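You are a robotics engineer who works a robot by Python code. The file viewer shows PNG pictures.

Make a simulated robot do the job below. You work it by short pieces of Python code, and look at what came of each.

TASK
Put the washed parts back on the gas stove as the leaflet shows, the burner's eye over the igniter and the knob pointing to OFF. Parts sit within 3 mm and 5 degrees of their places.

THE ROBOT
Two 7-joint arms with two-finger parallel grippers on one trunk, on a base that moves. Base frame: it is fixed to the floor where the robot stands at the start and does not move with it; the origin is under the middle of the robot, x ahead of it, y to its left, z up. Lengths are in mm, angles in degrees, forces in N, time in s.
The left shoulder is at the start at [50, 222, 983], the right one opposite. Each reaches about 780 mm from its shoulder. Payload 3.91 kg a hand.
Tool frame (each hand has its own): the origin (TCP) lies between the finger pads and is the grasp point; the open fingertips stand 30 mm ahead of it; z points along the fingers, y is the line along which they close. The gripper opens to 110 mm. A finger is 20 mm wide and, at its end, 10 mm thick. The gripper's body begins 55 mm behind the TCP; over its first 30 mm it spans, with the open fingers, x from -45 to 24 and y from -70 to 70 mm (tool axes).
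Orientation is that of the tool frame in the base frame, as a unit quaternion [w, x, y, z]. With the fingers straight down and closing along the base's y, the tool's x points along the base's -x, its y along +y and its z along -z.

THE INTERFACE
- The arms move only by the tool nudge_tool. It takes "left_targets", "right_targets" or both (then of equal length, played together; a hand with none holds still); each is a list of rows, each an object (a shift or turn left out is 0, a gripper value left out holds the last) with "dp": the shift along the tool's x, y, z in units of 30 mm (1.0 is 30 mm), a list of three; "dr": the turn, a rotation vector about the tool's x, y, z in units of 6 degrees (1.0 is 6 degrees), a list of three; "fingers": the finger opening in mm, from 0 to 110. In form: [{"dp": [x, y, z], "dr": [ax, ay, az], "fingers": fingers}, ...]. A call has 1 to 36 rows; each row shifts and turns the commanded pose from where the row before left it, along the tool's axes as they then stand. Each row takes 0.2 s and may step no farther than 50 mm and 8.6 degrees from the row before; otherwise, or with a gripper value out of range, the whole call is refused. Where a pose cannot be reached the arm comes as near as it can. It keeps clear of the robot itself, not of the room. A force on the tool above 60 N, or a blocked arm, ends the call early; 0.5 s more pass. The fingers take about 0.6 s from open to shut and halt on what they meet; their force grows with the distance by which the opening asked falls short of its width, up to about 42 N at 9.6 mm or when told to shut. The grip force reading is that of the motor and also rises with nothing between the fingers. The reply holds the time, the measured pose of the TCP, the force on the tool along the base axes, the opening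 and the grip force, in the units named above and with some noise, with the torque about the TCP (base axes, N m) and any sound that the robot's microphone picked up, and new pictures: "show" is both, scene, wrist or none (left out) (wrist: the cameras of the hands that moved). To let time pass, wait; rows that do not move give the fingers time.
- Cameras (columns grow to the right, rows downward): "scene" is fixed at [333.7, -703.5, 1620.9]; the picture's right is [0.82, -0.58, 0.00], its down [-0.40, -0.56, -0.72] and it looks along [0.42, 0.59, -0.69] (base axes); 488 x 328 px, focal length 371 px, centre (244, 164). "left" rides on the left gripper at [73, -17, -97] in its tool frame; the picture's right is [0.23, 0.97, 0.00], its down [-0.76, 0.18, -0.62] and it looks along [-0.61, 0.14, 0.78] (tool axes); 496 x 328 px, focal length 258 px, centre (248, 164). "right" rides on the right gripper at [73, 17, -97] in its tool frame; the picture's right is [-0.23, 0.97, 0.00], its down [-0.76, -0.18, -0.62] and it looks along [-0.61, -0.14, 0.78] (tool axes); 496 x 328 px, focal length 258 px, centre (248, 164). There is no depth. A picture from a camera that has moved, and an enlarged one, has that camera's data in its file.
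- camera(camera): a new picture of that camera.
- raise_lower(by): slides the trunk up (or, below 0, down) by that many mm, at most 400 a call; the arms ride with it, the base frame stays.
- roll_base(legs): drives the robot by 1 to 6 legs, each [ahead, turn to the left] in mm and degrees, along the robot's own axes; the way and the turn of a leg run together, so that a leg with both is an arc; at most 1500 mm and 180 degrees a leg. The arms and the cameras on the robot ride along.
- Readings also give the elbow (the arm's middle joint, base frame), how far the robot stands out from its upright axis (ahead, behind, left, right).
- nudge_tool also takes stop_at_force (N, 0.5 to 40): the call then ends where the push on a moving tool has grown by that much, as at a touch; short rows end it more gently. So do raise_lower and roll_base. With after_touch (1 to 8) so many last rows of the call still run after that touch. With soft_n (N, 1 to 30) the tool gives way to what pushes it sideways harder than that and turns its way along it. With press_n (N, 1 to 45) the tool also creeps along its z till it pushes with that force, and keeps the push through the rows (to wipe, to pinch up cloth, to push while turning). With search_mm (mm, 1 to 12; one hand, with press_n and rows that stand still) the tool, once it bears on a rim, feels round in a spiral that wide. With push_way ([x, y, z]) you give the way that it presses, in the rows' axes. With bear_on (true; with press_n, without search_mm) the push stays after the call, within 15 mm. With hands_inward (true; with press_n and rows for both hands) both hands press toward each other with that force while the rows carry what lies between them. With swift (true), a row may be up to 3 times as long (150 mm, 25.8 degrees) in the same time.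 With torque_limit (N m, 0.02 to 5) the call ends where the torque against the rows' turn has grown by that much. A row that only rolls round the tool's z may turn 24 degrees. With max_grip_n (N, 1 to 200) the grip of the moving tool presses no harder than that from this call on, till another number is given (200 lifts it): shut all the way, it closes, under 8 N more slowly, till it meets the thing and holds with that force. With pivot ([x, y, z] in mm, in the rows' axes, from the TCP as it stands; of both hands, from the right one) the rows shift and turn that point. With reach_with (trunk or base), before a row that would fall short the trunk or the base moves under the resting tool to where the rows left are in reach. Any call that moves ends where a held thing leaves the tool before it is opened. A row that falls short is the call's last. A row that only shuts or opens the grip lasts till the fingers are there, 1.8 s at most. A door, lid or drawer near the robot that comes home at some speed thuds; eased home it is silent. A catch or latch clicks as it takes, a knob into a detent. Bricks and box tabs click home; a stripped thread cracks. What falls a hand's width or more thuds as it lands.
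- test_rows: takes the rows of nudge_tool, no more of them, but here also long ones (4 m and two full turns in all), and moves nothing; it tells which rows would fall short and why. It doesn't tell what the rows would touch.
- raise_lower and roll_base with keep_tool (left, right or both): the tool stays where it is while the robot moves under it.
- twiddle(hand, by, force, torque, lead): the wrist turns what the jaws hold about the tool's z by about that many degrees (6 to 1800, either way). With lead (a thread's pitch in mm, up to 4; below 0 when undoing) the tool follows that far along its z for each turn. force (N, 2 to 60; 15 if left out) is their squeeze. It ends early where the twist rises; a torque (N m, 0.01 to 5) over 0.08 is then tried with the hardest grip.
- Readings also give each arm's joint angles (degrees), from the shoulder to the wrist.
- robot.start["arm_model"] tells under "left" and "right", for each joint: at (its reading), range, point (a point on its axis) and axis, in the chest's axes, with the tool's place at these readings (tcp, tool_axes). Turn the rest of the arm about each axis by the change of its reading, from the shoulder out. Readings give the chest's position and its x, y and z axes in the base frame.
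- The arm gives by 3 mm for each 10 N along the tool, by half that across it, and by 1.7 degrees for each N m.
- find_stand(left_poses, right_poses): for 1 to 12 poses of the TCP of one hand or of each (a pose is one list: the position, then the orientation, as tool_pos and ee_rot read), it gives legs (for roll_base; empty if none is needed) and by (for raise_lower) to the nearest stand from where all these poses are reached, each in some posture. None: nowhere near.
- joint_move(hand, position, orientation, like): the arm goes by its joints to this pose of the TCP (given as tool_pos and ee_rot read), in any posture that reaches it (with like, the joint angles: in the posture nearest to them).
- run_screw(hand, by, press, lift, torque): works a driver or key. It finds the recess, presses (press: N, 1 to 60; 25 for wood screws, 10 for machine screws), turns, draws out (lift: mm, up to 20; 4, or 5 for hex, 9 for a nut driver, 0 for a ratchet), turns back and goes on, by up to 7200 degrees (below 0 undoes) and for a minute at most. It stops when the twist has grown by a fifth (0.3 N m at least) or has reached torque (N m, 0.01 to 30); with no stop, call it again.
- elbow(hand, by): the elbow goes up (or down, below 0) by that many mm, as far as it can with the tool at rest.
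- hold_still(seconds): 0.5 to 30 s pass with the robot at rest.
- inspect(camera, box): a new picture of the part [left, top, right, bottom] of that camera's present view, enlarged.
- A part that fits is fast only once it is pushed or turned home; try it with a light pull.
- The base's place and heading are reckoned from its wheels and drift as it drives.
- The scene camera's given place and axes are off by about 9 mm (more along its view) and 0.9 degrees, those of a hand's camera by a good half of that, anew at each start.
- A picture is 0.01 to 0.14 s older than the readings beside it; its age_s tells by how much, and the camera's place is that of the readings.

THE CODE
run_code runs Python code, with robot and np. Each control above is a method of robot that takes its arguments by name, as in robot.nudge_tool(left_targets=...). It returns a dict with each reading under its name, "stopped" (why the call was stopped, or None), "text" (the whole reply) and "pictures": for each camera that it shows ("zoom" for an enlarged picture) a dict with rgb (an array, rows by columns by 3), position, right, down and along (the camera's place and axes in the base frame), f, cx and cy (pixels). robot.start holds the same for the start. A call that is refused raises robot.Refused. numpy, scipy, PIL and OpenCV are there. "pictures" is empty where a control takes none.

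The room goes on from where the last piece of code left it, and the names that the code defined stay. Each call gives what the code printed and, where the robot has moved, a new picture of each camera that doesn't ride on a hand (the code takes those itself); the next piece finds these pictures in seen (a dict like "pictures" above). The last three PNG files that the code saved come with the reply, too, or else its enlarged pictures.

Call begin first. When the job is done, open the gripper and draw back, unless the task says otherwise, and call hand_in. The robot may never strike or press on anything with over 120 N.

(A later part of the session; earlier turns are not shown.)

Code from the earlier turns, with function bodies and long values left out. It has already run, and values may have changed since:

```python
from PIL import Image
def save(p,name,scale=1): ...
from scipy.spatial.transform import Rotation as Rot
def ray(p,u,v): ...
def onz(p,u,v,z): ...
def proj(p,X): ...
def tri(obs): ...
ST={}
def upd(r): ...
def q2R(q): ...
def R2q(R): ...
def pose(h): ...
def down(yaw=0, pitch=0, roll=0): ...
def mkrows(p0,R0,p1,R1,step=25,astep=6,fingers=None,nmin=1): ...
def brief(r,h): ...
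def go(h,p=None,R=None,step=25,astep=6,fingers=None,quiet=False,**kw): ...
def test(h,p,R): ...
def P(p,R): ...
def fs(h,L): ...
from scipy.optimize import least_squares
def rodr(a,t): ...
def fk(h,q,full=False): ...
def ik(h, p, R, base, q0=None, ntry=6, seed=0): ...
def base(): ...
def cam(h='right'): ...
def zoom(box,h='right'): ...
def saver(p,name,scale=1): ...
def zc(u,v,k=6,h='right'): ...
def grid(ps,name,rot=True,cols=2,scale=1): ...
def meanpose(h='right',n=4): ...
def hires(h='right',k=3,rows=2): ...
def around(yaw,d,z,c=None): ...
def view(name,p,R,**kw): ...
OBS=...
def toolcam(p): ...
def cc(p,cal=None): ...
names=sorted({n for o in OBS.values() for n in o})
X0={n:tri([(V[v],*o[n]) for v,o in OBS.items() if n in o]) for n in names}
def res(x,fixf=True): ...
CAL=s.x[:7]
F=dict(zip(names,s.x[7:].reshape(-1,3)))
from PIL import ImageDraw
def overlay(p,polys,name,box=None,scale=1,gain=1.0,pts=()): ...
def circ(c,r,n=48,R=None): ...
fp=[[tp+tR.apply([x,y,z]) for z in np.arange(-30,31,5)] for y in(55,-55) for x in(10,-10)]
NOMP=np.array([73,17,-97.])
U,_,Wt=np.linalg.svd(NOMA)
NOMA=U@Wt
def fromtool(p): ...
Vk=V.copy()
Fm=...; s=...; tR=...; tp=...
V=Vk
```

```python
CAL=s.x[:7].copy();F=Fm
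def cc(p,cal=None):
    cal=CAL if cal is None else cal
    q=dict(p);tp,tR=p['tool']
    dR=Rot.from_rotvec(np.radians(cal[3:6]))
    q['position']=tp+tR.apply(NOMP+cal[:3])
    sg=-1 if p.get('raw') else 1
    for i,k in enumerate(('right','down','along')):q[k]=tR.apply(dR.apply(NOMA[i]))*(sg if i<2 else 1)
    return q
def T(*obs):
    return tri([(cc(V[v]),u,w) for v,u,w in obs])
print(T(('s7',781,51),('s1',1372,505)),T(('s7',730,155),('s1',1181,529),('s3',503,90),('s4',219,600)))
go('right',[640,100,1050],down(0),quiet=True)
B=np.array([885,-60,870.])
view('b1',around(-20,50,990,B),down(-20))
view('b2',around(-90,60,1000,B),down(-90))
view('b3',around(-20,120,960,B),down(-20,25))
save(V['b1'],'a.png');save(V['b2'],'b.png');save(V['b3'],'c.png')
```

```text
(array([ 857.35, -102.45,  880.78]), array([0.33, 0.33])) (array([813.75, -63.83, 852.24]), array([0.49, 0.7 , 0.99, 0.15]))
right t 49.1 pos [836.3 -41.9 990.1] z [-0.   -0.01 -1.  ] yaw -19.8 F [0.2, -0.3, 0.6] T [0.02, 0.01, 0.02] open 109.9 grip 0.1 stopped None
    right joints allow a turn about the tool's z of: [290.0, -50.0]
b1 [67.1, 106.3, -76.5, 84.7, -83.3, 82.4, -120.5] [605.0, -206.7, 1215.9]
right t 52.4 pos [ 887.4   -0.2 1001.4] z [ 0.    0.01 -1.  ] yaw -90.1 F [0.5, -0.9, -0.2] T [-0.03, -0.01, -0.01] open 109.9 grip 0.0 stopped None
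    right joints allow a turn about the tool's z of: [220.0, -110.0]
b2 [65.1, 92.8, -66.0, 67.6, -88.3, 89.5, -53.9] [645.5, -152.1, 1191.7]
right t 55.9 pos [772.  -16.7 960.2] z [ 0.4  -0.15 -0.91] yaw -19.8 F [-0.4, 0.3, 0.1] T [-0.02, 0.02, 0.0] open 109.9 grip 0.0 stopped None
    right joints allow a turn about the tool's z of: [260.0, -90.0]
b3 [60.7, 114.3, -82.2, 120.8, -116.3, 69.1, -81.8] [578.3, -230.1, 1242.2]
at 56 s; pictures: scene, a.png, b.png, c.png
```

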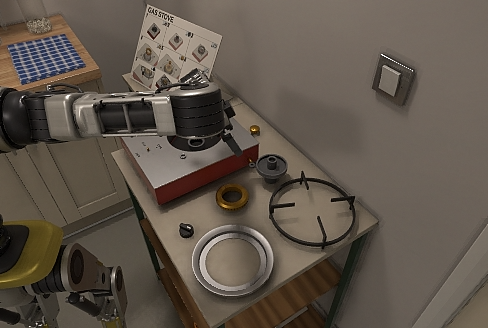

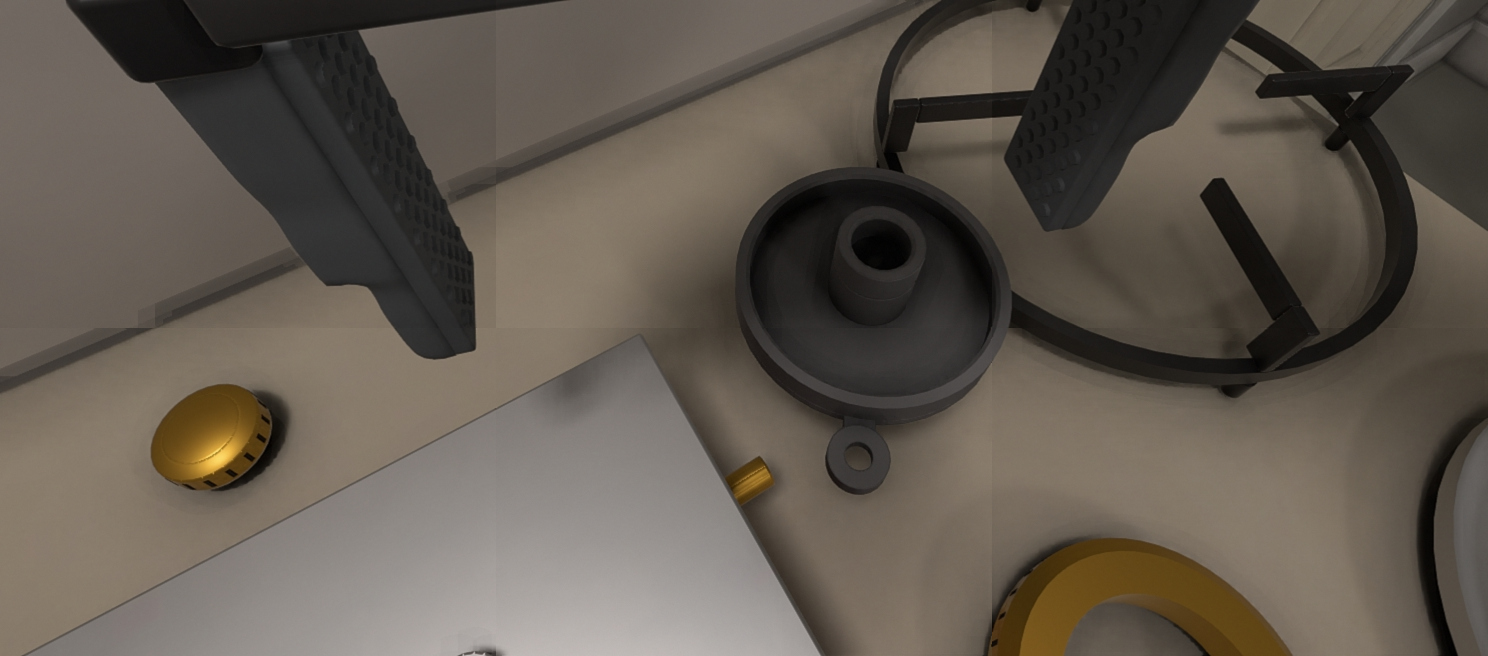

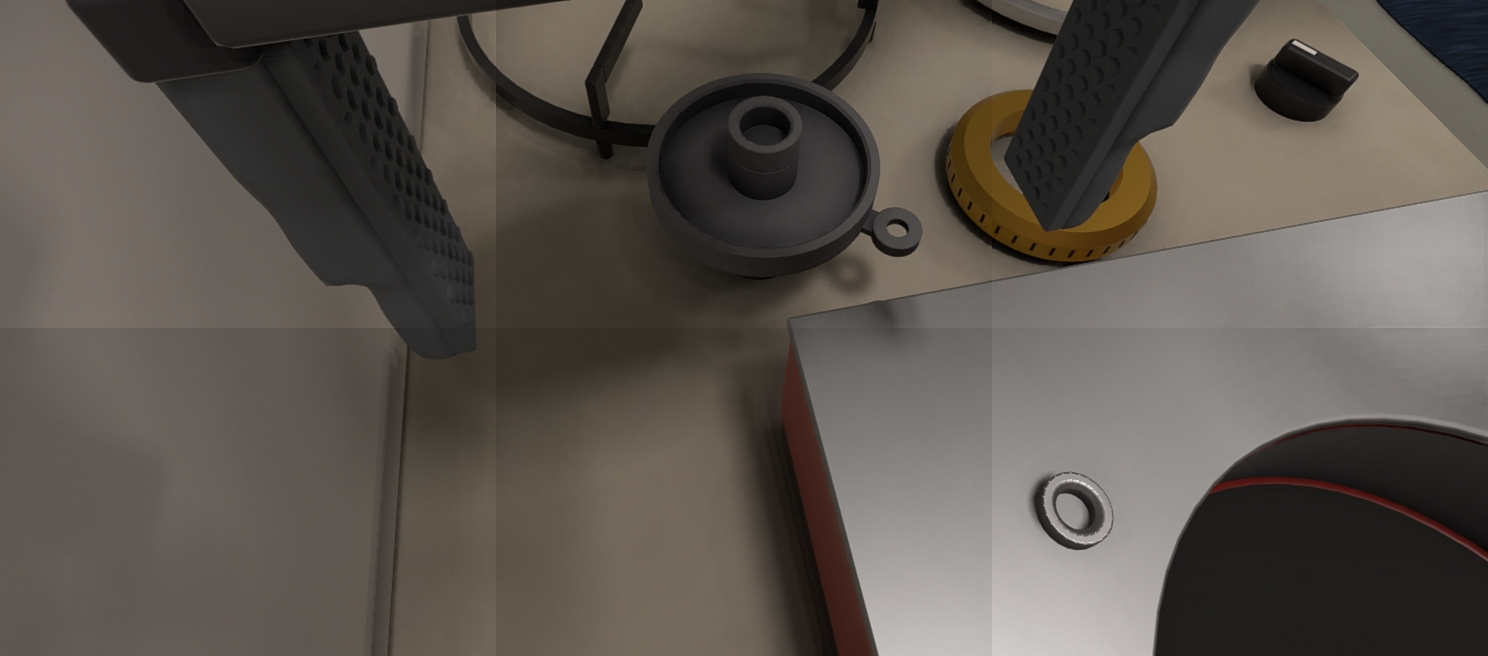

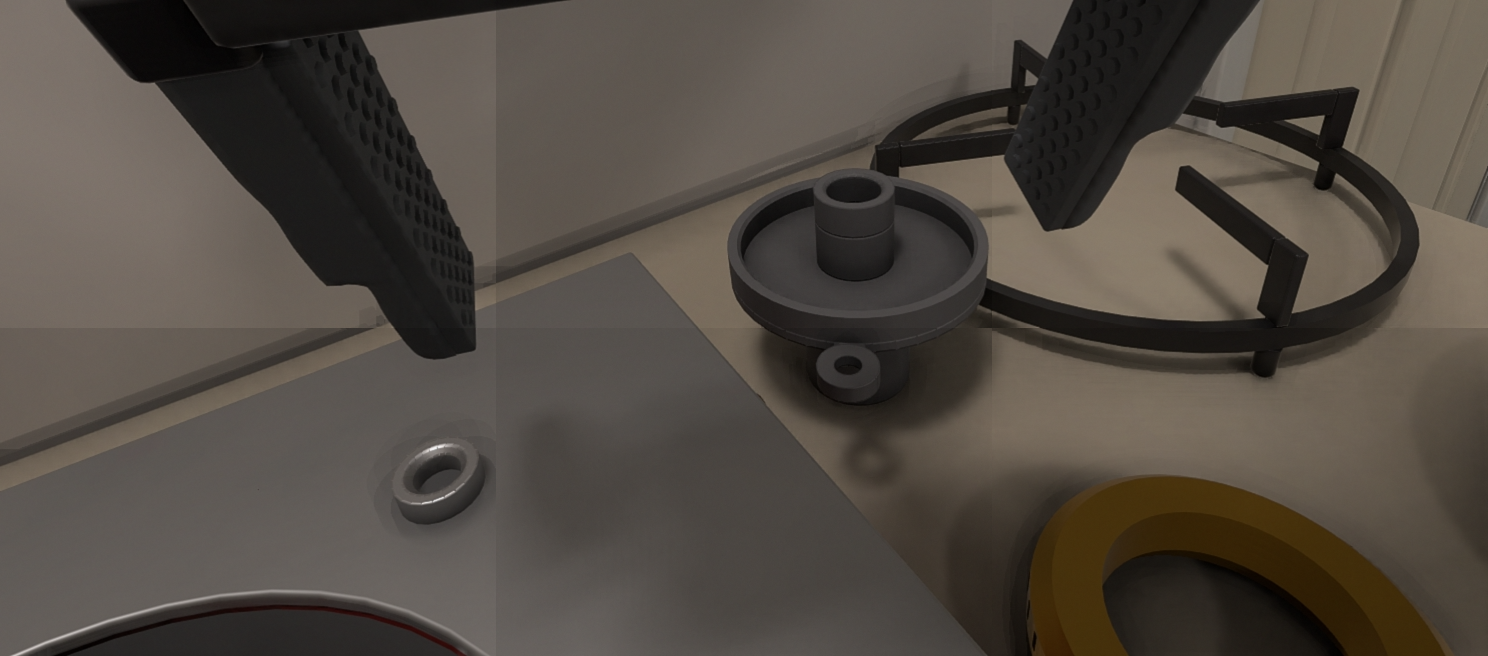

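```python
from scipy.ndimage import map_coordinates, gaussian_filter
def gray(p):
    if '_g' not in p: p['_g']=gaussian_filter(np.log(np.asarray(p['rgb'],float)+12),(0.8,0.8,0))
    return p['_g']
def fitcircle(views,c0,r0,wins=(6,3,2),fixz=False,fixr=False,pol=0,arc=None,n=120,verbose=True,R=None):
    # pol=+1: brighter outside ; -1: brighter inside
    x=np.r_[c0,r0].astype(float);t=np.linspace(0,2*np.pi,n,endpoint=False) if arc is None else np.radians(np.linspace(arc[0],arc[1],n))
    U=np.c_[np.cos(t),np.sin(t),0*t];Tn=np.c_[-np.sin(t),np.cos(t),0*t]
    if R is not None:U=R.apply(U);Tn=R.apply(Tn)
    for w in wins:
        D=[]
        for v in views:
            p=V[v] if isinstance(v,str) else v;q=cc(p) if 'tool' in p else p;g=gray(p)
            X=x[:3]+x[3]*U;uv=proj(q,X);tg=proj(q,X+.1*Tn)-uv;nr=np.c_[tg[:,1],-tg[:,0]];nr/=np.linalg.norm(nr,axis=1)[:,None]
            nr*=np.sign(np.sum(nr*(proj(q,X+.1*U)-uv),1))[:,None]
            ss=np.arange(-w-1,w+1.01,.25)
            pts=uv[:,None]+ss[None,:,None]*nr[:,None]-0.5
            pr=np.stack([map_coordinates(g[...,c],[pts[...,1],pts[...,0]],order=1,mode='nearest') for c in range(3)],-1)
            d=pr[:,8:]-pr[:,:-8] if False else pr[:,4:]-pr[:,:-4]
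            sm=ss[2:-2]
            gr=np.linalg.norm(d,axis=2) if pol==0 else pol*d.sum(2)/1.7
            k=gr.argmax(1);st=gr.max(1)
            ok=(uv[:,0]>5)&(uv[:,0]<g.shape[1]-5)&(uv[:,1]>5)&(uv[:,1]<g.shape[0]-5)&(st>0.03)&(k>0)&(k<len(sm)-1)
            D.append((q,U[ok],uv[ok]+sm[k[ok],None]*nr[ok],nr[ok]))
        def f(y):
            o=[np.sum((proj(q,y[:3]+y[3]*u)-e)*nn,1) for q,u,e,nn in D if len(u)]
            return np.r_[np.concatenate(o),(y[2]-c0[2])*(1e3 if fixz else 1e-3),(y[3]-r0)*(1e3 if fixr else 1e-3)]
        s=least_squares(f,x,loss='soft_l1' if w>3 else 'cauchy',f_scale=1.0);x=s.x
    if verbose: print('c',x[:3],'r %.2f'%x[3],'n',[len(d[1]) for d in D],'mad %.2f'%np.median(np.abs(s.fun[:-2])))
    return x
def multi(views,polys,center,name,half=170,scale=2,gain=2,cols=3,pts=()):
    ims=[]
    for v in views:
        p=V[v];u=proj(cc(p),center)
        ims.append({'rgb':np.array(overlay(p,polys,None,(round(u[0])-half,round(u[1])-half,round(u[0])+half,round(u[1])+half),scale,gain,pts))})
    grid(ims,name,rot=False,cols=cols)
tube=T(('b1',882,243),('b2',765,124),('b3',854,189),('s7',781,51));eye=T(('b1',858,456),('b2',897,229),('b3',848,365),('s7',730,155));print(tube,eye)
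bv=['b1','b2','b3','s7','s1']
t_o=fitcircle(bv,tube[0],14);t_i=fitcircle(bv,tube[0],9,pol=1)
rimz=T(('b1',874,287),('b2',763,165),('b3',858,247))[0];print(rimz)
r_o=fitcircle(bv,[*tube[0][:2],rimz[2]],45,wins=(12,6,3,2));r_i=fitcircle(bv,r_o[:3],r_o[3]-4,pol=1)
e_i=fitcircle(bv[:4],eye[0],4.5,wins=(4,2));e_o=fitcircle(bv[:4],eye[0],10,wins=(4,2))
multi(bv[:3],[circ(x[:3],x[3]) for x in(t_o,t_i,r_o,r_i,e_i,e_o)],r_o[:3]-[0,0,15],'a.png',half=190,scale=1.4)
sv=['s0','s1','s2','s3','s4','s5','s6','s7','s8','s9']
so=fitcircle(sv,F['soc'],25,pol=-1,wins=(10,5,2));si=fitcircle(sv,F['soc'],19,pol=1,wins=(10,5,2))
well=fitcircle(sv,[734.3,131,881],80,wins=(20,10,5,2),pol=1)
multi(['s2','s4','s6'],[circ(x[:3],x[3]) for x in(so,si,well)],F['soc'],'b.png',half=250,scale=1)
```

```text
(array([ 856.72, -103.  ,  882.06]), array([1.32, 0.77, 0.58, 1.28])) (array([814.07, -64.64, 854.18]), array([1.13, 0.81, 1.24, 1.65]))
c [ 857.41 -103.01  882.58] r 13.75 n [50, 120, 116, 91, 55] mad 0.65
c [ 857.03 -103.25  880.22] r 9.25 n [55, 120, 31, 113, 88] mad 0.93
[ 856.12 -104.07  857.  ]
c [ 856.12 -103.34  857.78] r 43.27 n [86, 88, 49, 100, 83] mad 0.76
c [ 856.6  -103.11  859.89] r 41.04 n [68, 90, 32, 112, 108] mad 0.71
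c [814.12 -65.45 853.38] r 3.99 n [74, 111, 38, 75] mad 0.65
c [813.7  -64.67 853.99] r 9.87 n [56, 91, 44, 103] mad 0.89
c [734.44 131.04 846.46] r 26.89 n [120, 120, 120, 120, 120, 117, 120, 120, 120, 120] mad 0.80
c [734.42 131.04 844.62] r 20.36 n [120, 120, 120, 120, 120, 120, 120, 120, 119, 120] mad 0.85
c [734.29 131.18 881.69] r 87.77 n [104, 103, 115, 107, 120, 103, 77, 91, 82, 54] mad 1.06
at 56 s; pictures: a.png, b.png
```

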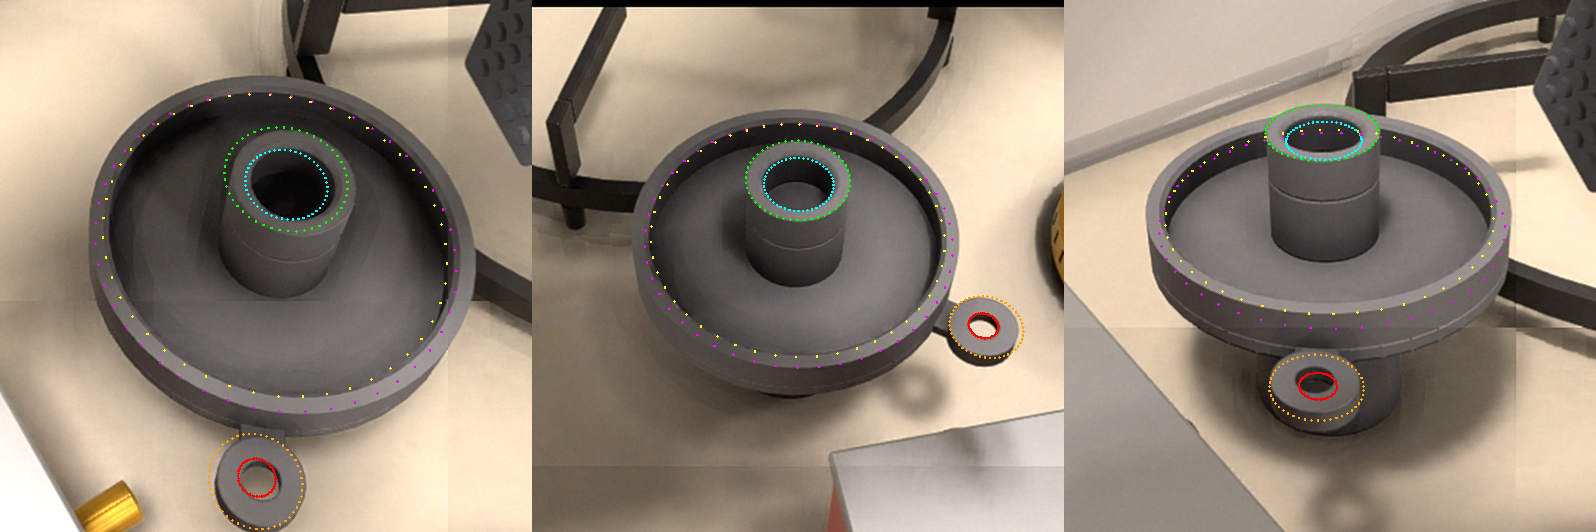

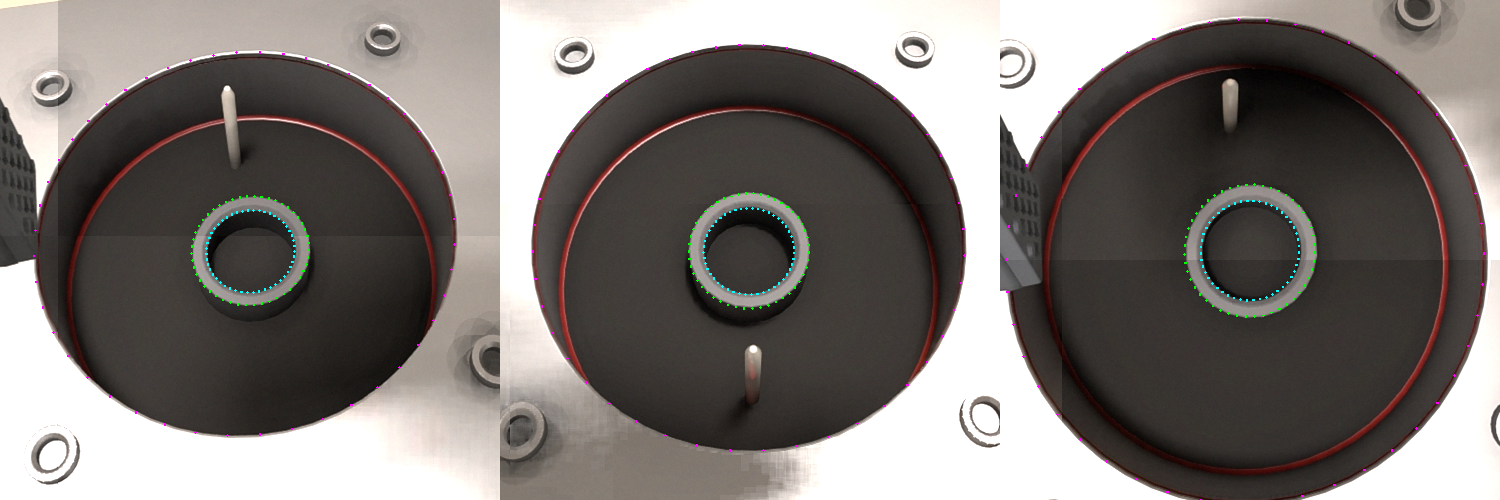

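```python
def ccw(p,cal,w):
    q=cc(p,cal);tp,tR=p['tool'];tc,ta=toolcam(p)
    q['position']=q['position']+w*tR.apply(tc-np.array([73.9,16.8,-98.4]))
    return q
def resw(x):
    cal=np.r_[x[:6],0];X=x[7:].reshape(-1,3);out=[]
    for v,o in OBS.items():
        q=ccw(V[v],cal,x[6])
        for n,uv in o.items(): out+=list(proj(q,X[names.index(n)])-np.array(uv))
    return np.r_[out,cal[:3]/5,cal[3:6]/0.5]
s=least_squares(resw,np.r_[CAL,np.array([F[n] for n in names]).ravel()]);print(s.x[:7],np.sqrt(np.mean(s.fun[:-6]**2)))
for v in('b1','b2','b3'):print(v,toolcam(V[v])[0])
print('ign base',T(('s1',789,278),('s2',672,256),('s3',581,423),('s5',566,254),('s4',739,523)))
print('floor');fl=fitcircle(sv[:7],[734.3,131,828],86,wins=(15,8,4,2),pol=1)
print('foot',T(('b1',1232,390),('b3',1263,371),('s7',1008,230),('s2',1257,209),('s0',1312,248)))
print('stove bottom corner',onz(cc(V['s9']),1152,464,805),F['cNR'])
r_o=fitcircle(bv,[857,-103,863],46,wins=(5,3,2));r_i=fitcircle(bv,[857,-103,863],42,pol=1,wins=(5,3,2))
def goto(p,R,tol=0.4,n=3,**kw):
    r=go('right',p,R,quiet=True,**kw)
    for i in range(n):
        if r['stopped']:break
        p0,R0=pose('right')
        if np.linalg.norm(p0-p)<tol and np.degrees((R0.inv()*R).magnitude())<0.25:break
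        r=go('right',p,R,quiet=True,**kw)
    brief(r,'right');return r
def snap(name):
    upd(robot.hold_still(seconds=0.5));V[name]=hires();return V[name]
go('right',[830,-80,980],down(-41.8),quiet=True)
goto([857,-103,935],down(-41.8));save(snap('b4'),'a.png');print(toolcam(V['b4'])[0])
```

```text
[ 4.61  7.35 -1.81  0.57  0.68  0.4   0.37] 1.1418847561032655
b1 [ 74.58  17.67 -98.45]
b2 [ 73.96  14.1  -98.98]
b3 [ 73.46  18.24 -99.12]
ign base (array([793.  , 129.42, 825.99]), array([0.58, 0.38, 0.3 , 0.3 , 0.49]))
floor
c [734.39 131.06 825.61] r 85.73 n [92, 81, 81, 90, 89, 84, 120] mad 0.62
foot (array([ 764.12, -218.58,  800.28]), array([1.87, 1.98, 0.29, 1.24, 1.58]))
stove bottom corner [530.11 -14.74 805.  ] [529.33 -13.78 880.16]
c [ 856.55 -102.84  861.55] r 45.79 n [52, 89, 41, 117, 105] mad 0.64
c [ 856.51 -103.66  860.29] r 41.48 n [97, 100, 48, 90, 86] mad 0.81
right t 61.0 pos [ 857.9 -101.6  937.3] z [-0. -0. -1.] yaw -42.1 F [-0.3, -0.2, 0.2] T [-0.02, 0.01, -0.01] open 109.9 grip 0.0 stopped None
    right joints allow a turn about the tool's z of: [280.0, -60.0]
[ 73.66  16.2  -97.7 ]
at 61 s; pictures: scene, a.png
```

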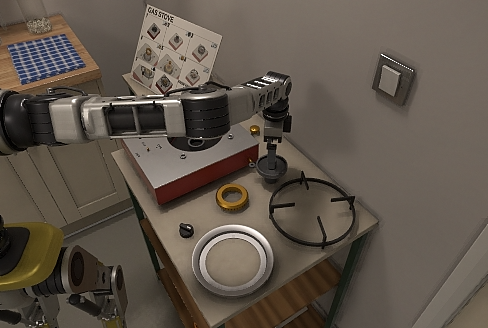

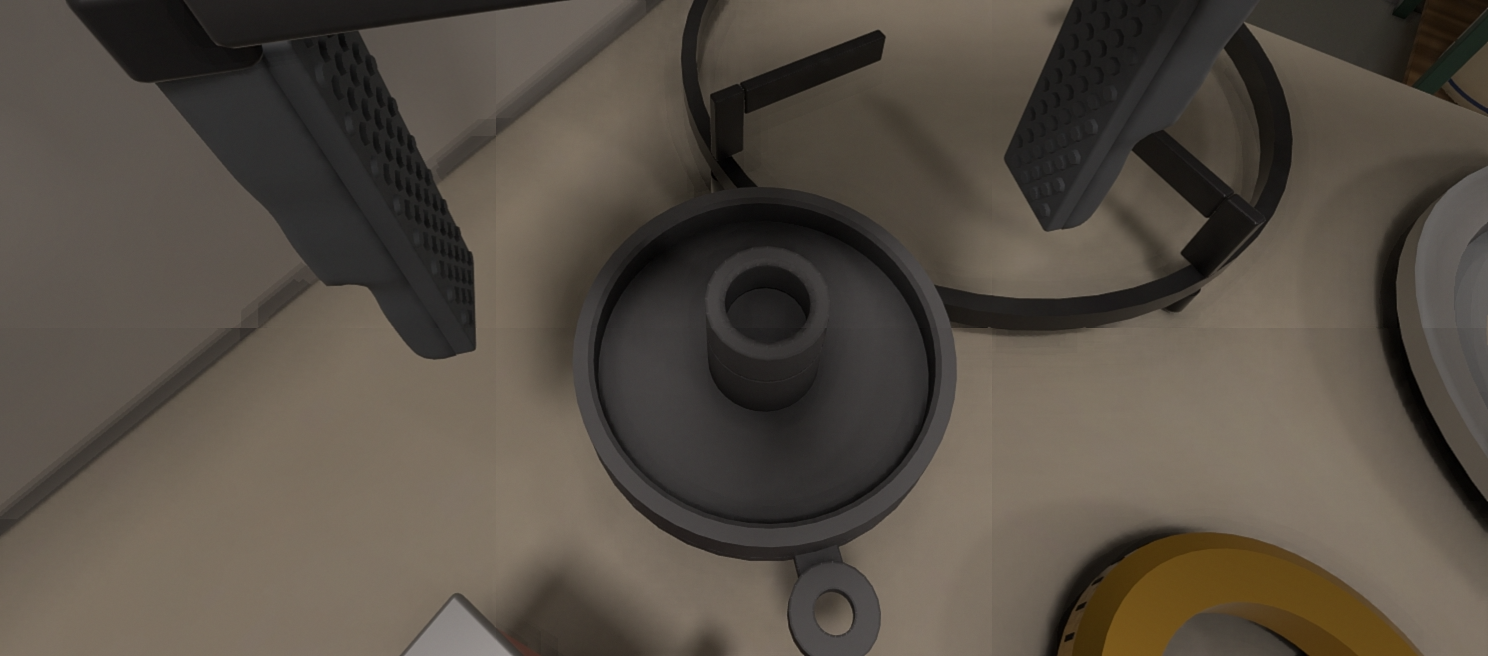

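```python
def step(d,n=1,hold=0,h='right',**kw):
    p0,R0=pose(h)
    rows=[{'dp':[float(x) for x in R0.inv().apply(np.array(d,float))/30/n]}]*n+[{'dp':[0,0,0]}]*hold
    r=upd(robot.nudge_tool(**{h+'_targets':rows},**kw));return r
for d in ([0,0,0],[0,0,0],[0,0,-2],[0,0,0],[0,0,2],[-1,0,0],[0,-1,0],[0,0,0],[1,1,0]):
    p0=pose('right')[0];r=step(d);p1=pose('right')[0];upd(robot.hold_still(seconds=0.5));p2=pose('right')[0]
    print(d,p1-p0,p2-p0,p2,ST['time_s'],toolcam(cam())[0])
```

```text
[0, 0, 0] [0.  0.  0.1] [ 0.  -0.1  0.1] [ 857.6 -101.9  937.2] 62.2 [ 73.66  16.2  -97.6 ]
[0, 0, 0] [0. 0. 0.] [0. 0. 0.] [ 857.6 -101.9  937.2] 63.0 [ 73.66  16.2  -97.6 ]
[0, 0, -2] [-1.  -1.  -2.5] [-1.  -1.  -2.6] [ 856.6 -102.9  934.6] 64.1 [ 73.54  17.26 -98.6 ]
[0, 0, 0] [0.  0.1 0. ] [0.  0.1 0. ] [ 856.6 -102.8  934.6] 64.8 [ 73.54  17.26 -98.6 ]
[0, 0, 2] [-0.5  2.6  0.9] [-0.4  2.4  0.9] [ 856.2 -100.4  935.5] 65.9 [ 73.15  15.19 -99.2 ]
[-1, 0, 0] [ 0.2 -1.4  0.1] [ 0.1 -1.4  0.1] [ 856.3 -101.8  935.6] 66.8 [ 75.61  15.52 -99.1 ]
[0, -1, 0] [-0.7 -0.8  0.5] [-0.8 -0.8  0.5] [ 855.5 -102.6  936.1] 67.7 [ 73.63  15.42 -98.8 ]
[0, 0, 0] [0. 0. 0.] [0.  0.1 0. ] [ 855.5 -102.5  936.1] 68.5 [ 73.63  15.42 -98.8 ]
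[1, 1, 0] [ 0.8  1.5 -1.2] [ 0.8  1.3 -1.2] [ 856.3 -101.2  934.9] 69.5 [ 73.23  14.98 -99.  ]
at 70 s; pictures: scene
```

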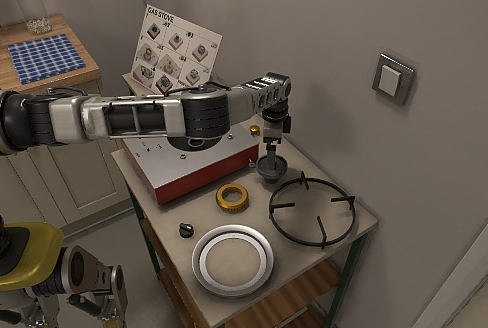

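```python
def zu(X,k=6,h='right'):
    # enlarged upright picture round the 3D point X
    p0=dict(tool=pose(h),raw=True,f=258.,cx=248.,cy=164.)
    u=proj(cc(p0),X);z=zc(u[0],u[1],k,h);H,W=z['rgb'].shape[:2]
    return dict(rgb=np.ascontiguousarray(np.rot90(z['rgb'],2)),position=np.array(z['position']),right=-np.array(z['right']),down=-np.array(z['down']),along=np.array(z['along']),f=z['f'],cx=W-z['cx'],cy=H-z['cy'],tool=pose(h))
ref=pose('right');cum=np.zeros(3);out=[]
for d in ([0,0,0],[1,0,0],[-1,0,0],[0,1,0],[0,-1,0],[2,2,0],[-2,-2,0],[.3,0,0],[-.3,0,0]):
    step(d);upd(robot.hold_still(seconds=0.5));cum+=d
    z=zu([857,-103,875],3);rd=z['tool'];z['tool']=ref
    x=fitcircle([z],[857,-103,861],41.5,wins=(14,8,4,2),fixz=True,pol=1,verbose=False)
    print('cmd',cum,'read',rd[0]-ref[0],'camread',z['position'],'seen',-(x[:2]-[857,-103]),'r %.2f'%x[3],np.degrees((ref[1].inv()*rd[1]).as_rotvec()))
```

```text
cmd [0. 0. 0.] read [ 0.  -0.1  0.1] camread [ 812.   -41.1 1034. ] seen [ 0.22 -0.46] r 40.79 [0. 0. 0.]
cmd [1. 0. 0.] read [ 0.  -0.1  0.1] camread [ 812.   -41.1 1034. ] seen [ 0.23 -0.46] r 40.79 [0. 0. 0.]
cmd [0. 0. 0.] read [-1.5  0.2  1. ] camread [ 811.3  -39.5 1034.1] seen [-0.37 -0.37] r 40.54 [0. 0. 0.]
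cmd [0. 1. 0.] read [-1.4  0.3  1. ] camread [ 811.4  -39.5 1034.1] seen [-0.36 -0.32] r 40.56 [0. 0. 0.]
cmd [0. 0. 0.] read [-0.5 -0.9  0.6] camread [ 812.7  -40.8 1035.1] seen [ 0.43 -0.75] r 40.56 [0. 0. 0.]
cmd [2. 2. 0.] read [0.9 1.4 0.5] camread [ 813.8  -38.3 1034.2] seen [1.85 2.16] r 40.81 [0. 0. 0.]
cmd [0. 0. 0.] read [-1.9 -0.5  1. ] camread [ 810.9  -39.8 1035.1] seen [-0.49 -0.27] r 40.56 [0. 0. 0.]
cmd [0.3 0.  0. ] read [-1.8 -0.3  1. ] camread [ 810.9  -39.6 1035. ] seen [-0.46 -0.08] r 40.57 [0. 0. 0.]
cmd [0. 0. 0.] read [-1.8 -0.3  1. ] camread [ 810.9  -39.6 1035. ] seen [-0.45 -0.1 ] r 40.57 [0. 0. 0.]
at 78 s; pictures: scene, 231_zoom.png, 234_zoom.png, 237_zoom.png
```

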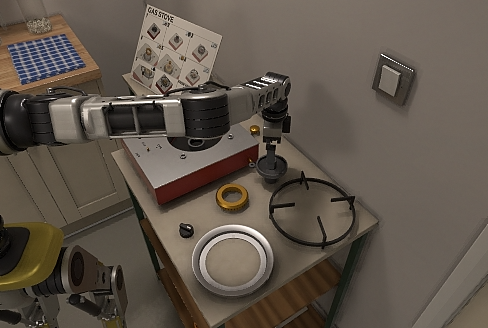

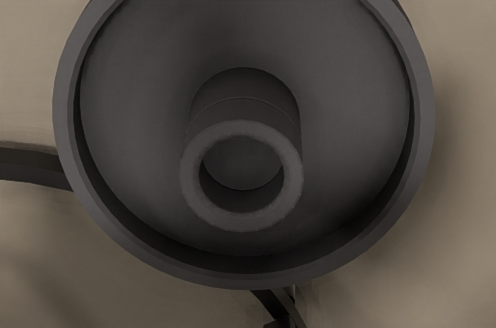

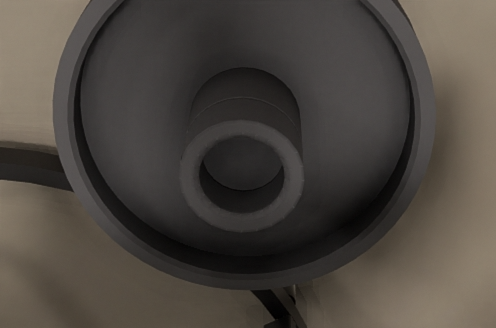

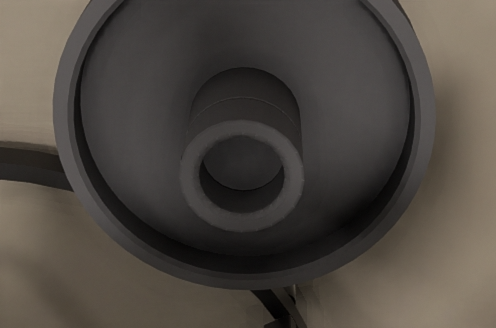

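```python
CM={}
def meas():
    p,R=pose('right');c=robot.camera(camera='right')['pictures']['right']
    p2=np.array(c['position'])-R.apply([73.9,16.4,-98.5])
    return (p+p2)/2,R
def resync():
    CM['p'],CM['R']=meas();CM['n']=1;CM['est']=CM['p'].copy()
def mv(p=None,R=None,step=25,astep=6,fingers=None,hold=1,quiet=False,learn=True,**kw):
    p0,R0=CM['p'],CM['R']
    p=p0.copy() if p is None else np.array(p,float);R=R0 if R is None else R
    rows=mkrows(p0,R0,p,R,step,astep,fingers)+[{'dp':[0,0,0]}]*hold
    for i in range(0,len(rows),36):
        r=upd(robot.nudge_tool(right_targets=rows[i:i+36],**kw))
        if r['stopped']: break
    m,Rm=meas()
    if r['stopped'] or np.linalg.norm(m-p)>4:
        print('RESYNC',m-p);resync()
    else:
        CM['p'],CM['R']=p,R
        if learn and np.linalg.norm(p-p0)>1.5:
            CM['n']+=1;g=max(0.25,1/CM['n'])
            CM['p']=p+g*(m-p);CM['R']=R*Rot.from_rotvec(0.5*(R.inv()*Rm).as_rotvec())
        CM['est']=(CM['p']+m)/2
    if not quiet or r['stopped']:
        brief(r,'right');print('    cmd',CM['p'],'meas-target',m-p)
    return r
def rel(d,**kw): return mv(CM['p']+np.array(d,float),**kw)
def snap(name):
    upd(robot.hold_still(seconds=0.5));V[name]=hires();V[name]['tool']=(CM['est'].copy(),pose('right')[1]);return V[name]
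def grip(w,n=None,hold=3):
    kw={} if n is None else dict(max_grip_n=n)
    r=upd(robot.nudge_tool(right_targets=[{'fingers':float(w)}]+[{'dp':[0,0,0]}]*hold,**kw));brief(r,'right');return r
resync()
mv([856.7,-103.1,915],down(-41.8))
mv([856.7,-103.1,872],down(-41.8),step=8,stop_at_force=6)
snap('b5');x=fitcircle(['b5'],[856.7,-103.1,882],13.8,wins=(14,8,4,2),fixr=True);x=fitcircle(['b5'],[856.7,-103.1,861],41.3,wins=(14,8,4,2),fixr=True,pol=1)
overlay(V['b5'],[circ([856.7,-103.1,861.5],45.8),circ([856.7,-103.1,882],13.8),circ([814,-64.6,854],4.5)],'a.png',gain=1.7)
```

```text
right t 78.3 pos [ 858.3 -103.5  913.5] z [ 0. -0. -1.] yaw -41.6 F [0.9, 0.3, 0.2] T [0.01, -0.02, 0.0] open 109.9 grip 0.0 stopped None
    right joints allow a turn about the tool's z of: [280.0, -60.0]
    cmd [ 857.29 -103.45  914.48] meas-target [ 1.19 -0.69 -1.04]
right t 80.5 pos [ 858.1 -104.6  872. ] z [ 0. -0. -1.] yaw -41.6 F [-0.6, -0.3, 0.2] T [0.01, -0.02, 0.03] open 109.9 grip 0.0 stopped None
    right joints allow a turn about the tool's z of: [290.0, -60.0]
    cmd [ 856.95 -103.58  872.05] meas-target [ 0.74 -1.44  0.16]
c [ 856.09 -103.02  882.2 ] r 13.80 n [116] mad 0.27
c [ 856.52 -103.66  859.76] r 41.30 n [94] mad 0.43
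at 81 s; pictures: scene, a.png
```

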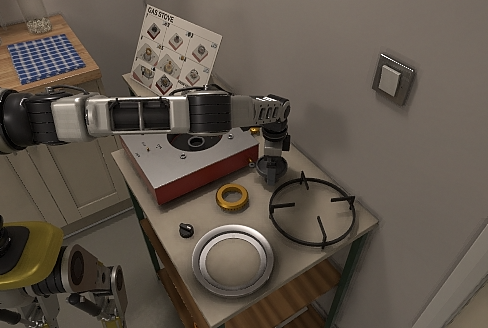

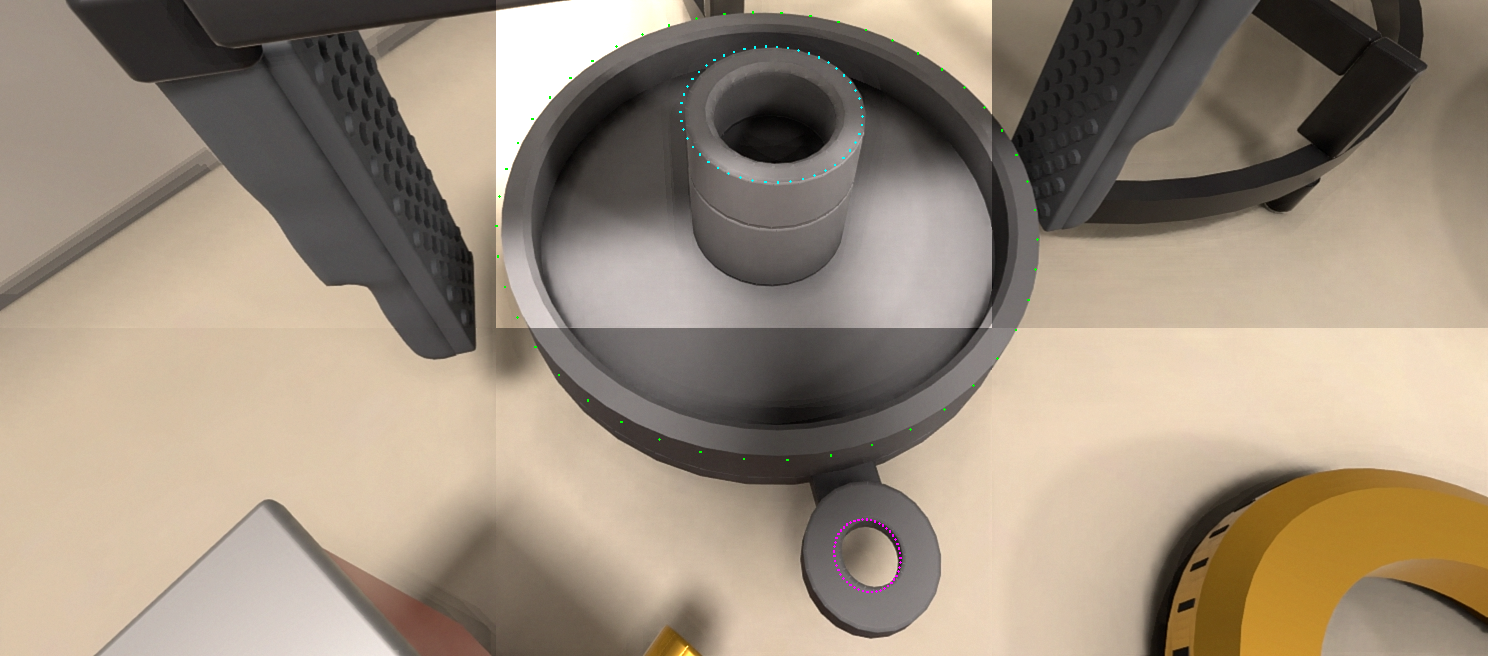

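```python
rel([-0.8,0.3,0],quiet=True)
grip(98,hold=1)
grip(0,25)
r=upd(robot.hold_still(seconds=0.6));print(r['right_ft_force'])
rel([0,0,25],step=6)
r=upd(robot.hold_still(seconds=1.0));print(r['right_ft_force'])
snap('b6');save(V['b6'],'a.png')
```

```text
right t 82.3 pos [ 856.4 -103.9  872. ] z [ 0. -0. -1.] yaw -41.6 F [0.6, -0.6, 0.4] T [0.02, 0.03, 0.0] open 98.0 grip 0.1 stopped None
    right joints allow a turn about the tool's z of: [280.0, -60.0]
right t 83.7 pos [ 858.  -104.1  871.7] z [ 0. -0. -1.] yaw -41.8 F [0.4, -0.7, 0.0] T [0.02, -0.02, 0.01] open 91.7 grip 23.6 stopped None
    right joints allow a turn about the tool's z of: [280.0, -60.0]
[-0.1, 0.5, 0.0]
right t 85.7 pos [ 856.4 -103.4  898.5] z [ 0. -0. -1.] yaw -41.8 F [0.1, -0.3, -2.0] T [0.03, 0.05, 0.0] open 91.7 grip 23.5 stopped None
    right joints allow a turn about the tool's z of: [280.0, -60.0]
    cmd [ 856.33 -103.4   897.32] meas-target [ 0.75 -0.49  1.07]
[-0.1, -0.3, -3.2]
at 87 s; pictures: scene, a.png
```

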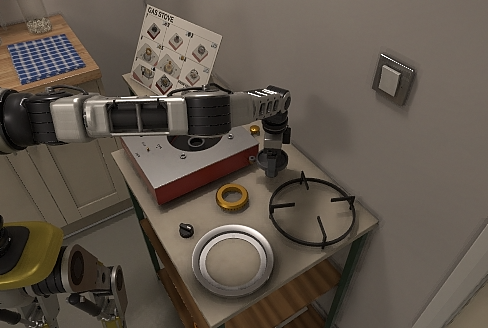

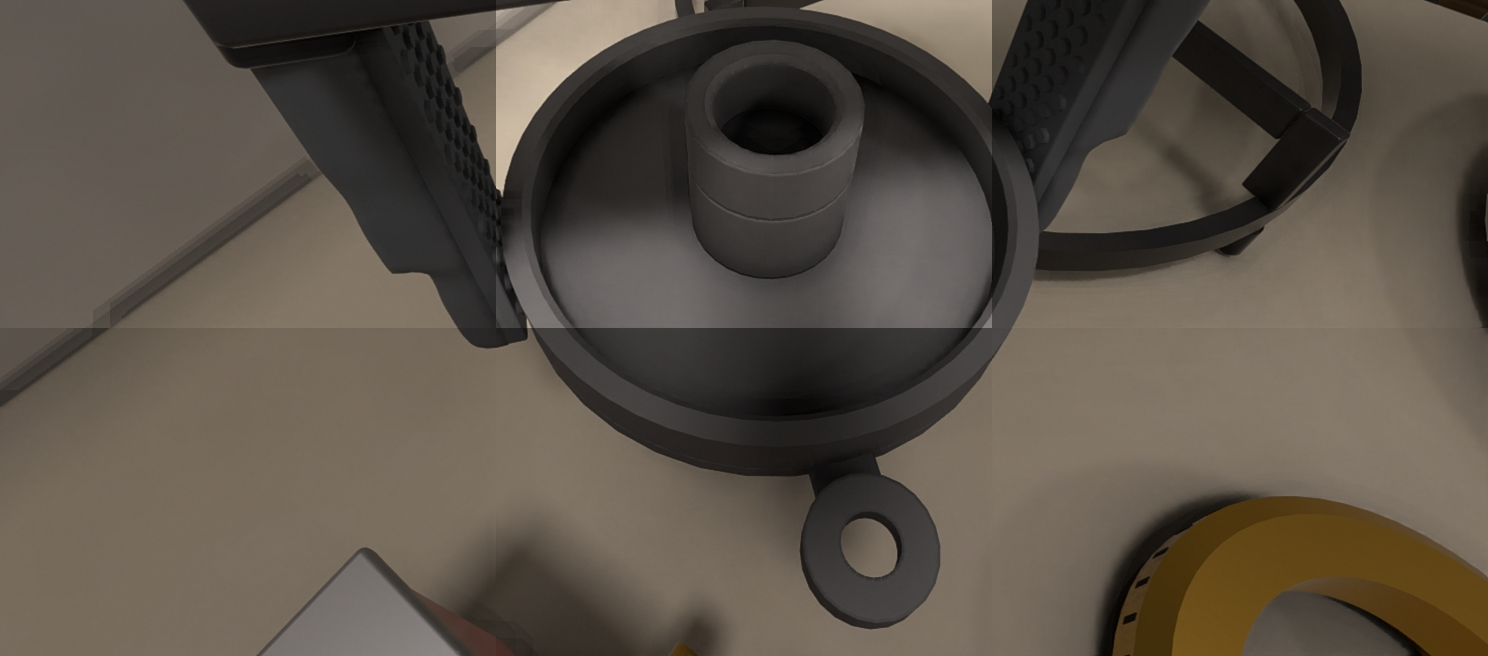

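```python
def intool(p,X):
    tp,tR=p['tool'];return tR.inv().apply(np.array(X)-tp)
def fromt(p,x):
    tp,tR=p['tool'];return tp+tR.apply(x)
def burner_in(v):
    p=V[v]
    a=fitcircle([v],fromt(p,[-1,0,-10]),13.8,wins=(10,6,3,2),fixz=True,verbose=False)
    b=fitcircle([v],fromt(p,[-1,0,12]),41.3,wins=(10,6,3,2),fixz=True,pol=1,verbose=False)
    c=fitcircle([v],fromt(p,[56.5,0,18]),10,wins=(10,6,3,2),fixz=True,verbose=False)
    for n,x in zip(('tube','rim','eye'),(a,b,c)):print(n,intool(p,x[:3]),'r %.2f'%x[3])
    return a,b,c
burner_in('b5');burner_in('b6')
mv([850,-95,1000],quiet=True)
mv([734.4,131.05,1000],down(-181.8))
snap('b7');xs=burner_in('b7')
overlay(V['b7'],[circ(x[:3],x[3]) for x in xs]+[circ(well[:3],well[3],100)]+[circ(F[k],6) for k in('FL','FR','NL','NR')],'a.png',gain=1.7,pts=[F['ign']])
print(ST['right_joint angles'])
```

```text
tube [  1.42   0.02 -10.  ] r 13.81
rim [ 0.66 -0.2  12.  ] r 40.94
eye [57.28  0.42 18.  ] r 10.38
tube [ -0.22  -0.26 -10.  ] r 13.97
rim [-0.43 -0.35 12.  ] r 41.53
eye [57.61  0.24 18.  ] r 9.73
right t 94.3 pos [ 736.   130.1 1001.6] z [-0.01  0.   -1.  ] yaw 178.4 F [0.4, -0.5, -2.2] T [0.04, 0.02, 0.04] open 91.7 grip 23.6 stopped None
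    right joints allow a turn about the tool's z of: [90.0, -250.0]
    cmd [ 734.34  130.65 1000.18] meas-target [-0.25 -1.62  0.74]
tube [ -0.42  -0.32 -10.  ] r 13.81
rim [-0.87 -0.55 12.  ] r 41.27
eye [56.7   0.76 18.  ] r 10.46
[61.5, 90.7, -60.5, 105.7, -89.2, 90.8, 77.7]
at 95 s; pictures: scene, a.png
```

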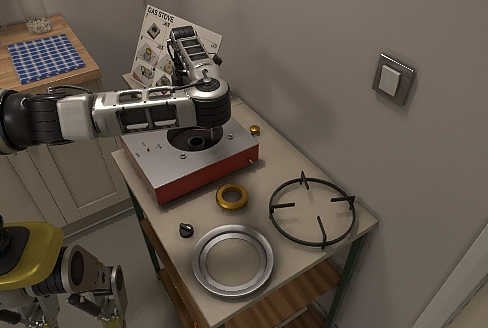

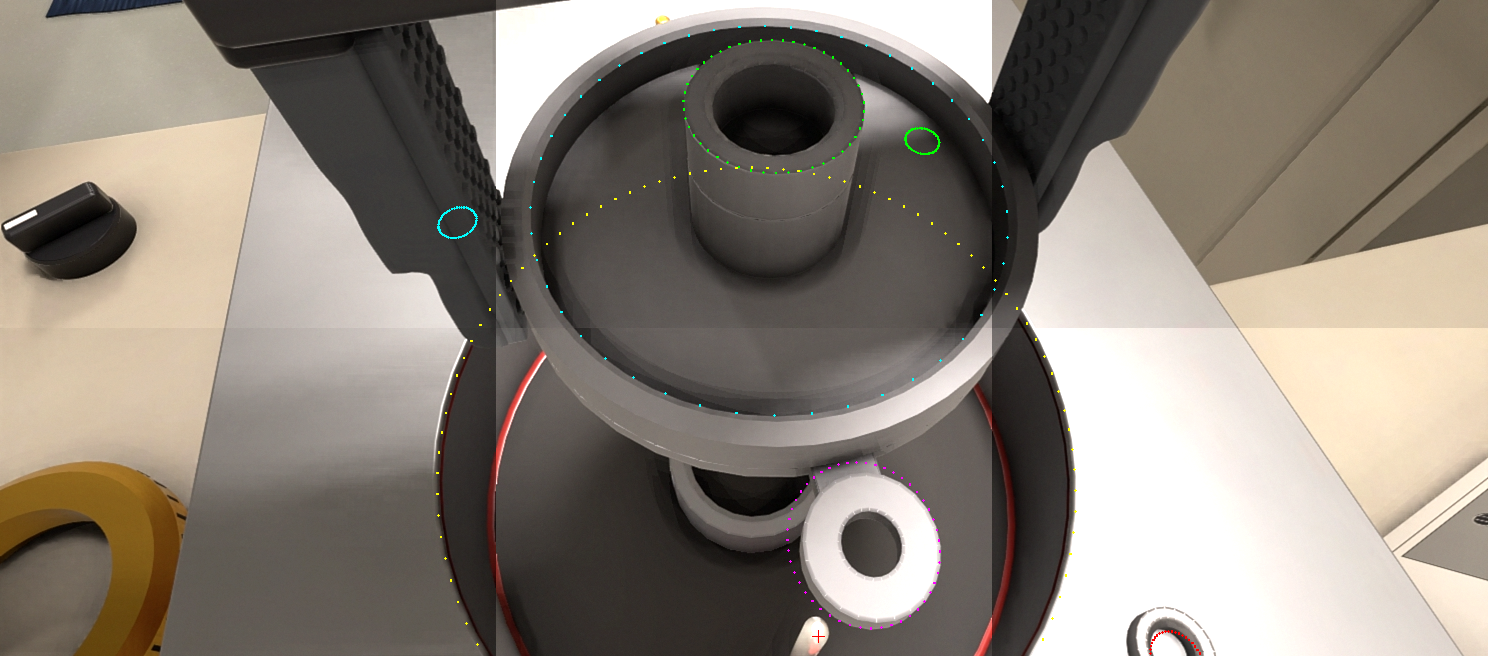

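```python
def edgepts(p,q,c,r,w,pol,n=120,arc=None,mask=None):
    g=gray(p);t=np.linspace(0,2*np.pi,n,endpoint=False) if arc is None else np.radians(np.linspace(arc[0],arc[1],n))
    U=np.c_[np.cos(t),np.sin(t),0*t];Tn=np.c_[-np.sin(t),np.cos(t),0*t]
    X=np.array(c)+r*U;uv=proj(q,X);tg=proj(q,X+.1*Tn)-uv;nr=np.c_[tg[:,1],-tg[:,0]];nr/=np.linalg.norm(nr,axis=1)[:,None]
    nr*=np.sign(np.sum(nr*(proj(q,X+.1*U)-uv),1))[:,None]
    ss=np.arange(-w-1,w+1.01,.25);pts=uv[:,None]+ss[None,:,None]*nr[:,None]-0.5
    pr=np.stack([map_coordinates(g[...,k],[pts[...,1],pts[...,0]],order=1,mode='nearest') for k in range(3)],-1)
    d=pr[:,4:]-pr[:,:-4];sm=ss[2:-2]
    gr=np.linalg.norm(d,axis=2) if pol==0 else pol*d.sum(2)/1.7
    k=gr.argmax(1);st=gr.max(1)
    ok=(uv[:,0]>5)&(uv[:,0]<g.shape[1]-5)&(uv[:,1]>5)&(uv[:,1]<g.shape[0]-5)&(st>0.05)&(k>0)&(k<len(sm)-1)
    if mask is not None: ok&=mask(uv)
    return X[ok],uv[ok]+sm[k[ok],None]*nr[ok],nr[ok]
def localize(v,circles,points=(),mask=None,wins=(12,8,4,2),sa=0.15,apply=True):
    p=V[v];tp,tR=p.setdefault('tool0',p['tool']);x=np.zeros(6)
    def Q(x): return cc(dict(p,tool=(tp+x[:3],Rot.from_rotvec(np.radians(x[3:]))*tR)))
    for w in wins:
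        D=[edgepts(p,Q(x),c,r,w,pol,mask=mask,n=n) for c,r,pol,n in circles]
        def f(y):
            q=Q(y);o=[np.sum((proj(q,X)-e)*nn,1)*0.5 for X,e,nn in D if len(X)]+[proj(q,X)-uv for X,uv in points]
            return np.r_[np.concatenate(o),y[:3]/2,y[3:]/sa/2]
        s=least_squares(f,x,loss='soft_l1');x=s.x
    print('localize',v,'dp',x[:3],'dr',x[3:],'n',[len(d[0]) for d in D],'mad %.2f'%(2*np.median(np.abs(s.fun[:-6]))))
    if apply:p['tool']=(tp+x[:3],Rot.from_rotvec(np.radians(x[3:]))*tR)
    return x
CS=np.array([734.4,131.05])
WELL=([734.35,131.1,well[2]],well[3],1,160);FLOOR=([734.4,131.05,fl[2]],fl[3],1,160);SOC=([734.4,131.05,so[2]],so[3],-1,80)
localize('b7',[WELL,FLOOR,SOC],[(F['ign'],(817,628))],mask=lambda uv:(uv[:,1]>350)&(np.linalg.norm((uv-[772,240])/[280,250],axis=1)>1)&(np.linalg.norm(uv-[870,550],axis=1)>90))
print(intool(V['b7'],onz(cc(V['b7']),871,544,V['b7']['tool'][0][2]-18)))
print(V['b7']['tool'][0],V['b7']['tool'][1].apply([0,0,1]).round(4),ST['right_ee_rot'])
mv([734.4,131.05,928],down(-181.8),step=10,stop_at_force=5)
snap('b8')
localize('b8',[WELL,FLOOR],mask=lambda uv:(uv[:,1]>350)&(np.linalg.norm((uv-[772,240])/[280,250],axis=1)>1)&(np.linalg.norm(uv-[870,550],axis=1)>90))
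overlay(V['b8'],[circ(well[:3],well[3],100),circ(fl[:3],fl[3],100)]+[circ(F[k],6) for k in('FL','FR','NL','NR')],'a.png',gain=1.7,pts=[F['ign']])
```

```text
localize b7 dp [ 2.18  0.13 -0.76] dr [-0.07  0.04  0.02] n [36, 48, 18] mad 0.48
[57.37  0.01 17.62]
[736.43 130.17 999.71] [-0.01  0.   -1.  ] [-0.001, 1.0, -0.013, -0.003]
right t 98.0 pos [733.5 129.  927.1] z [-0.01  0.   -1.  ] yaw 178.5 F [-0.4, -0.4, -2.7] T [0.03, 0.0, 0.03] open 91.7 grip 24.3 stopped None
    right joints allow a turn about the tool's z of: [90.0, -250.0]
    cmd [733.97 130.53 927.83] meas-target [-1.72 -2.09 -0.66]
localize b8 dp [ 2.26 -1.23 -0.61] dr [ 0.49  0.15 -0.  ] n [29, 46] mad 0.57
at 99 s; pictures: scene, a.png
```

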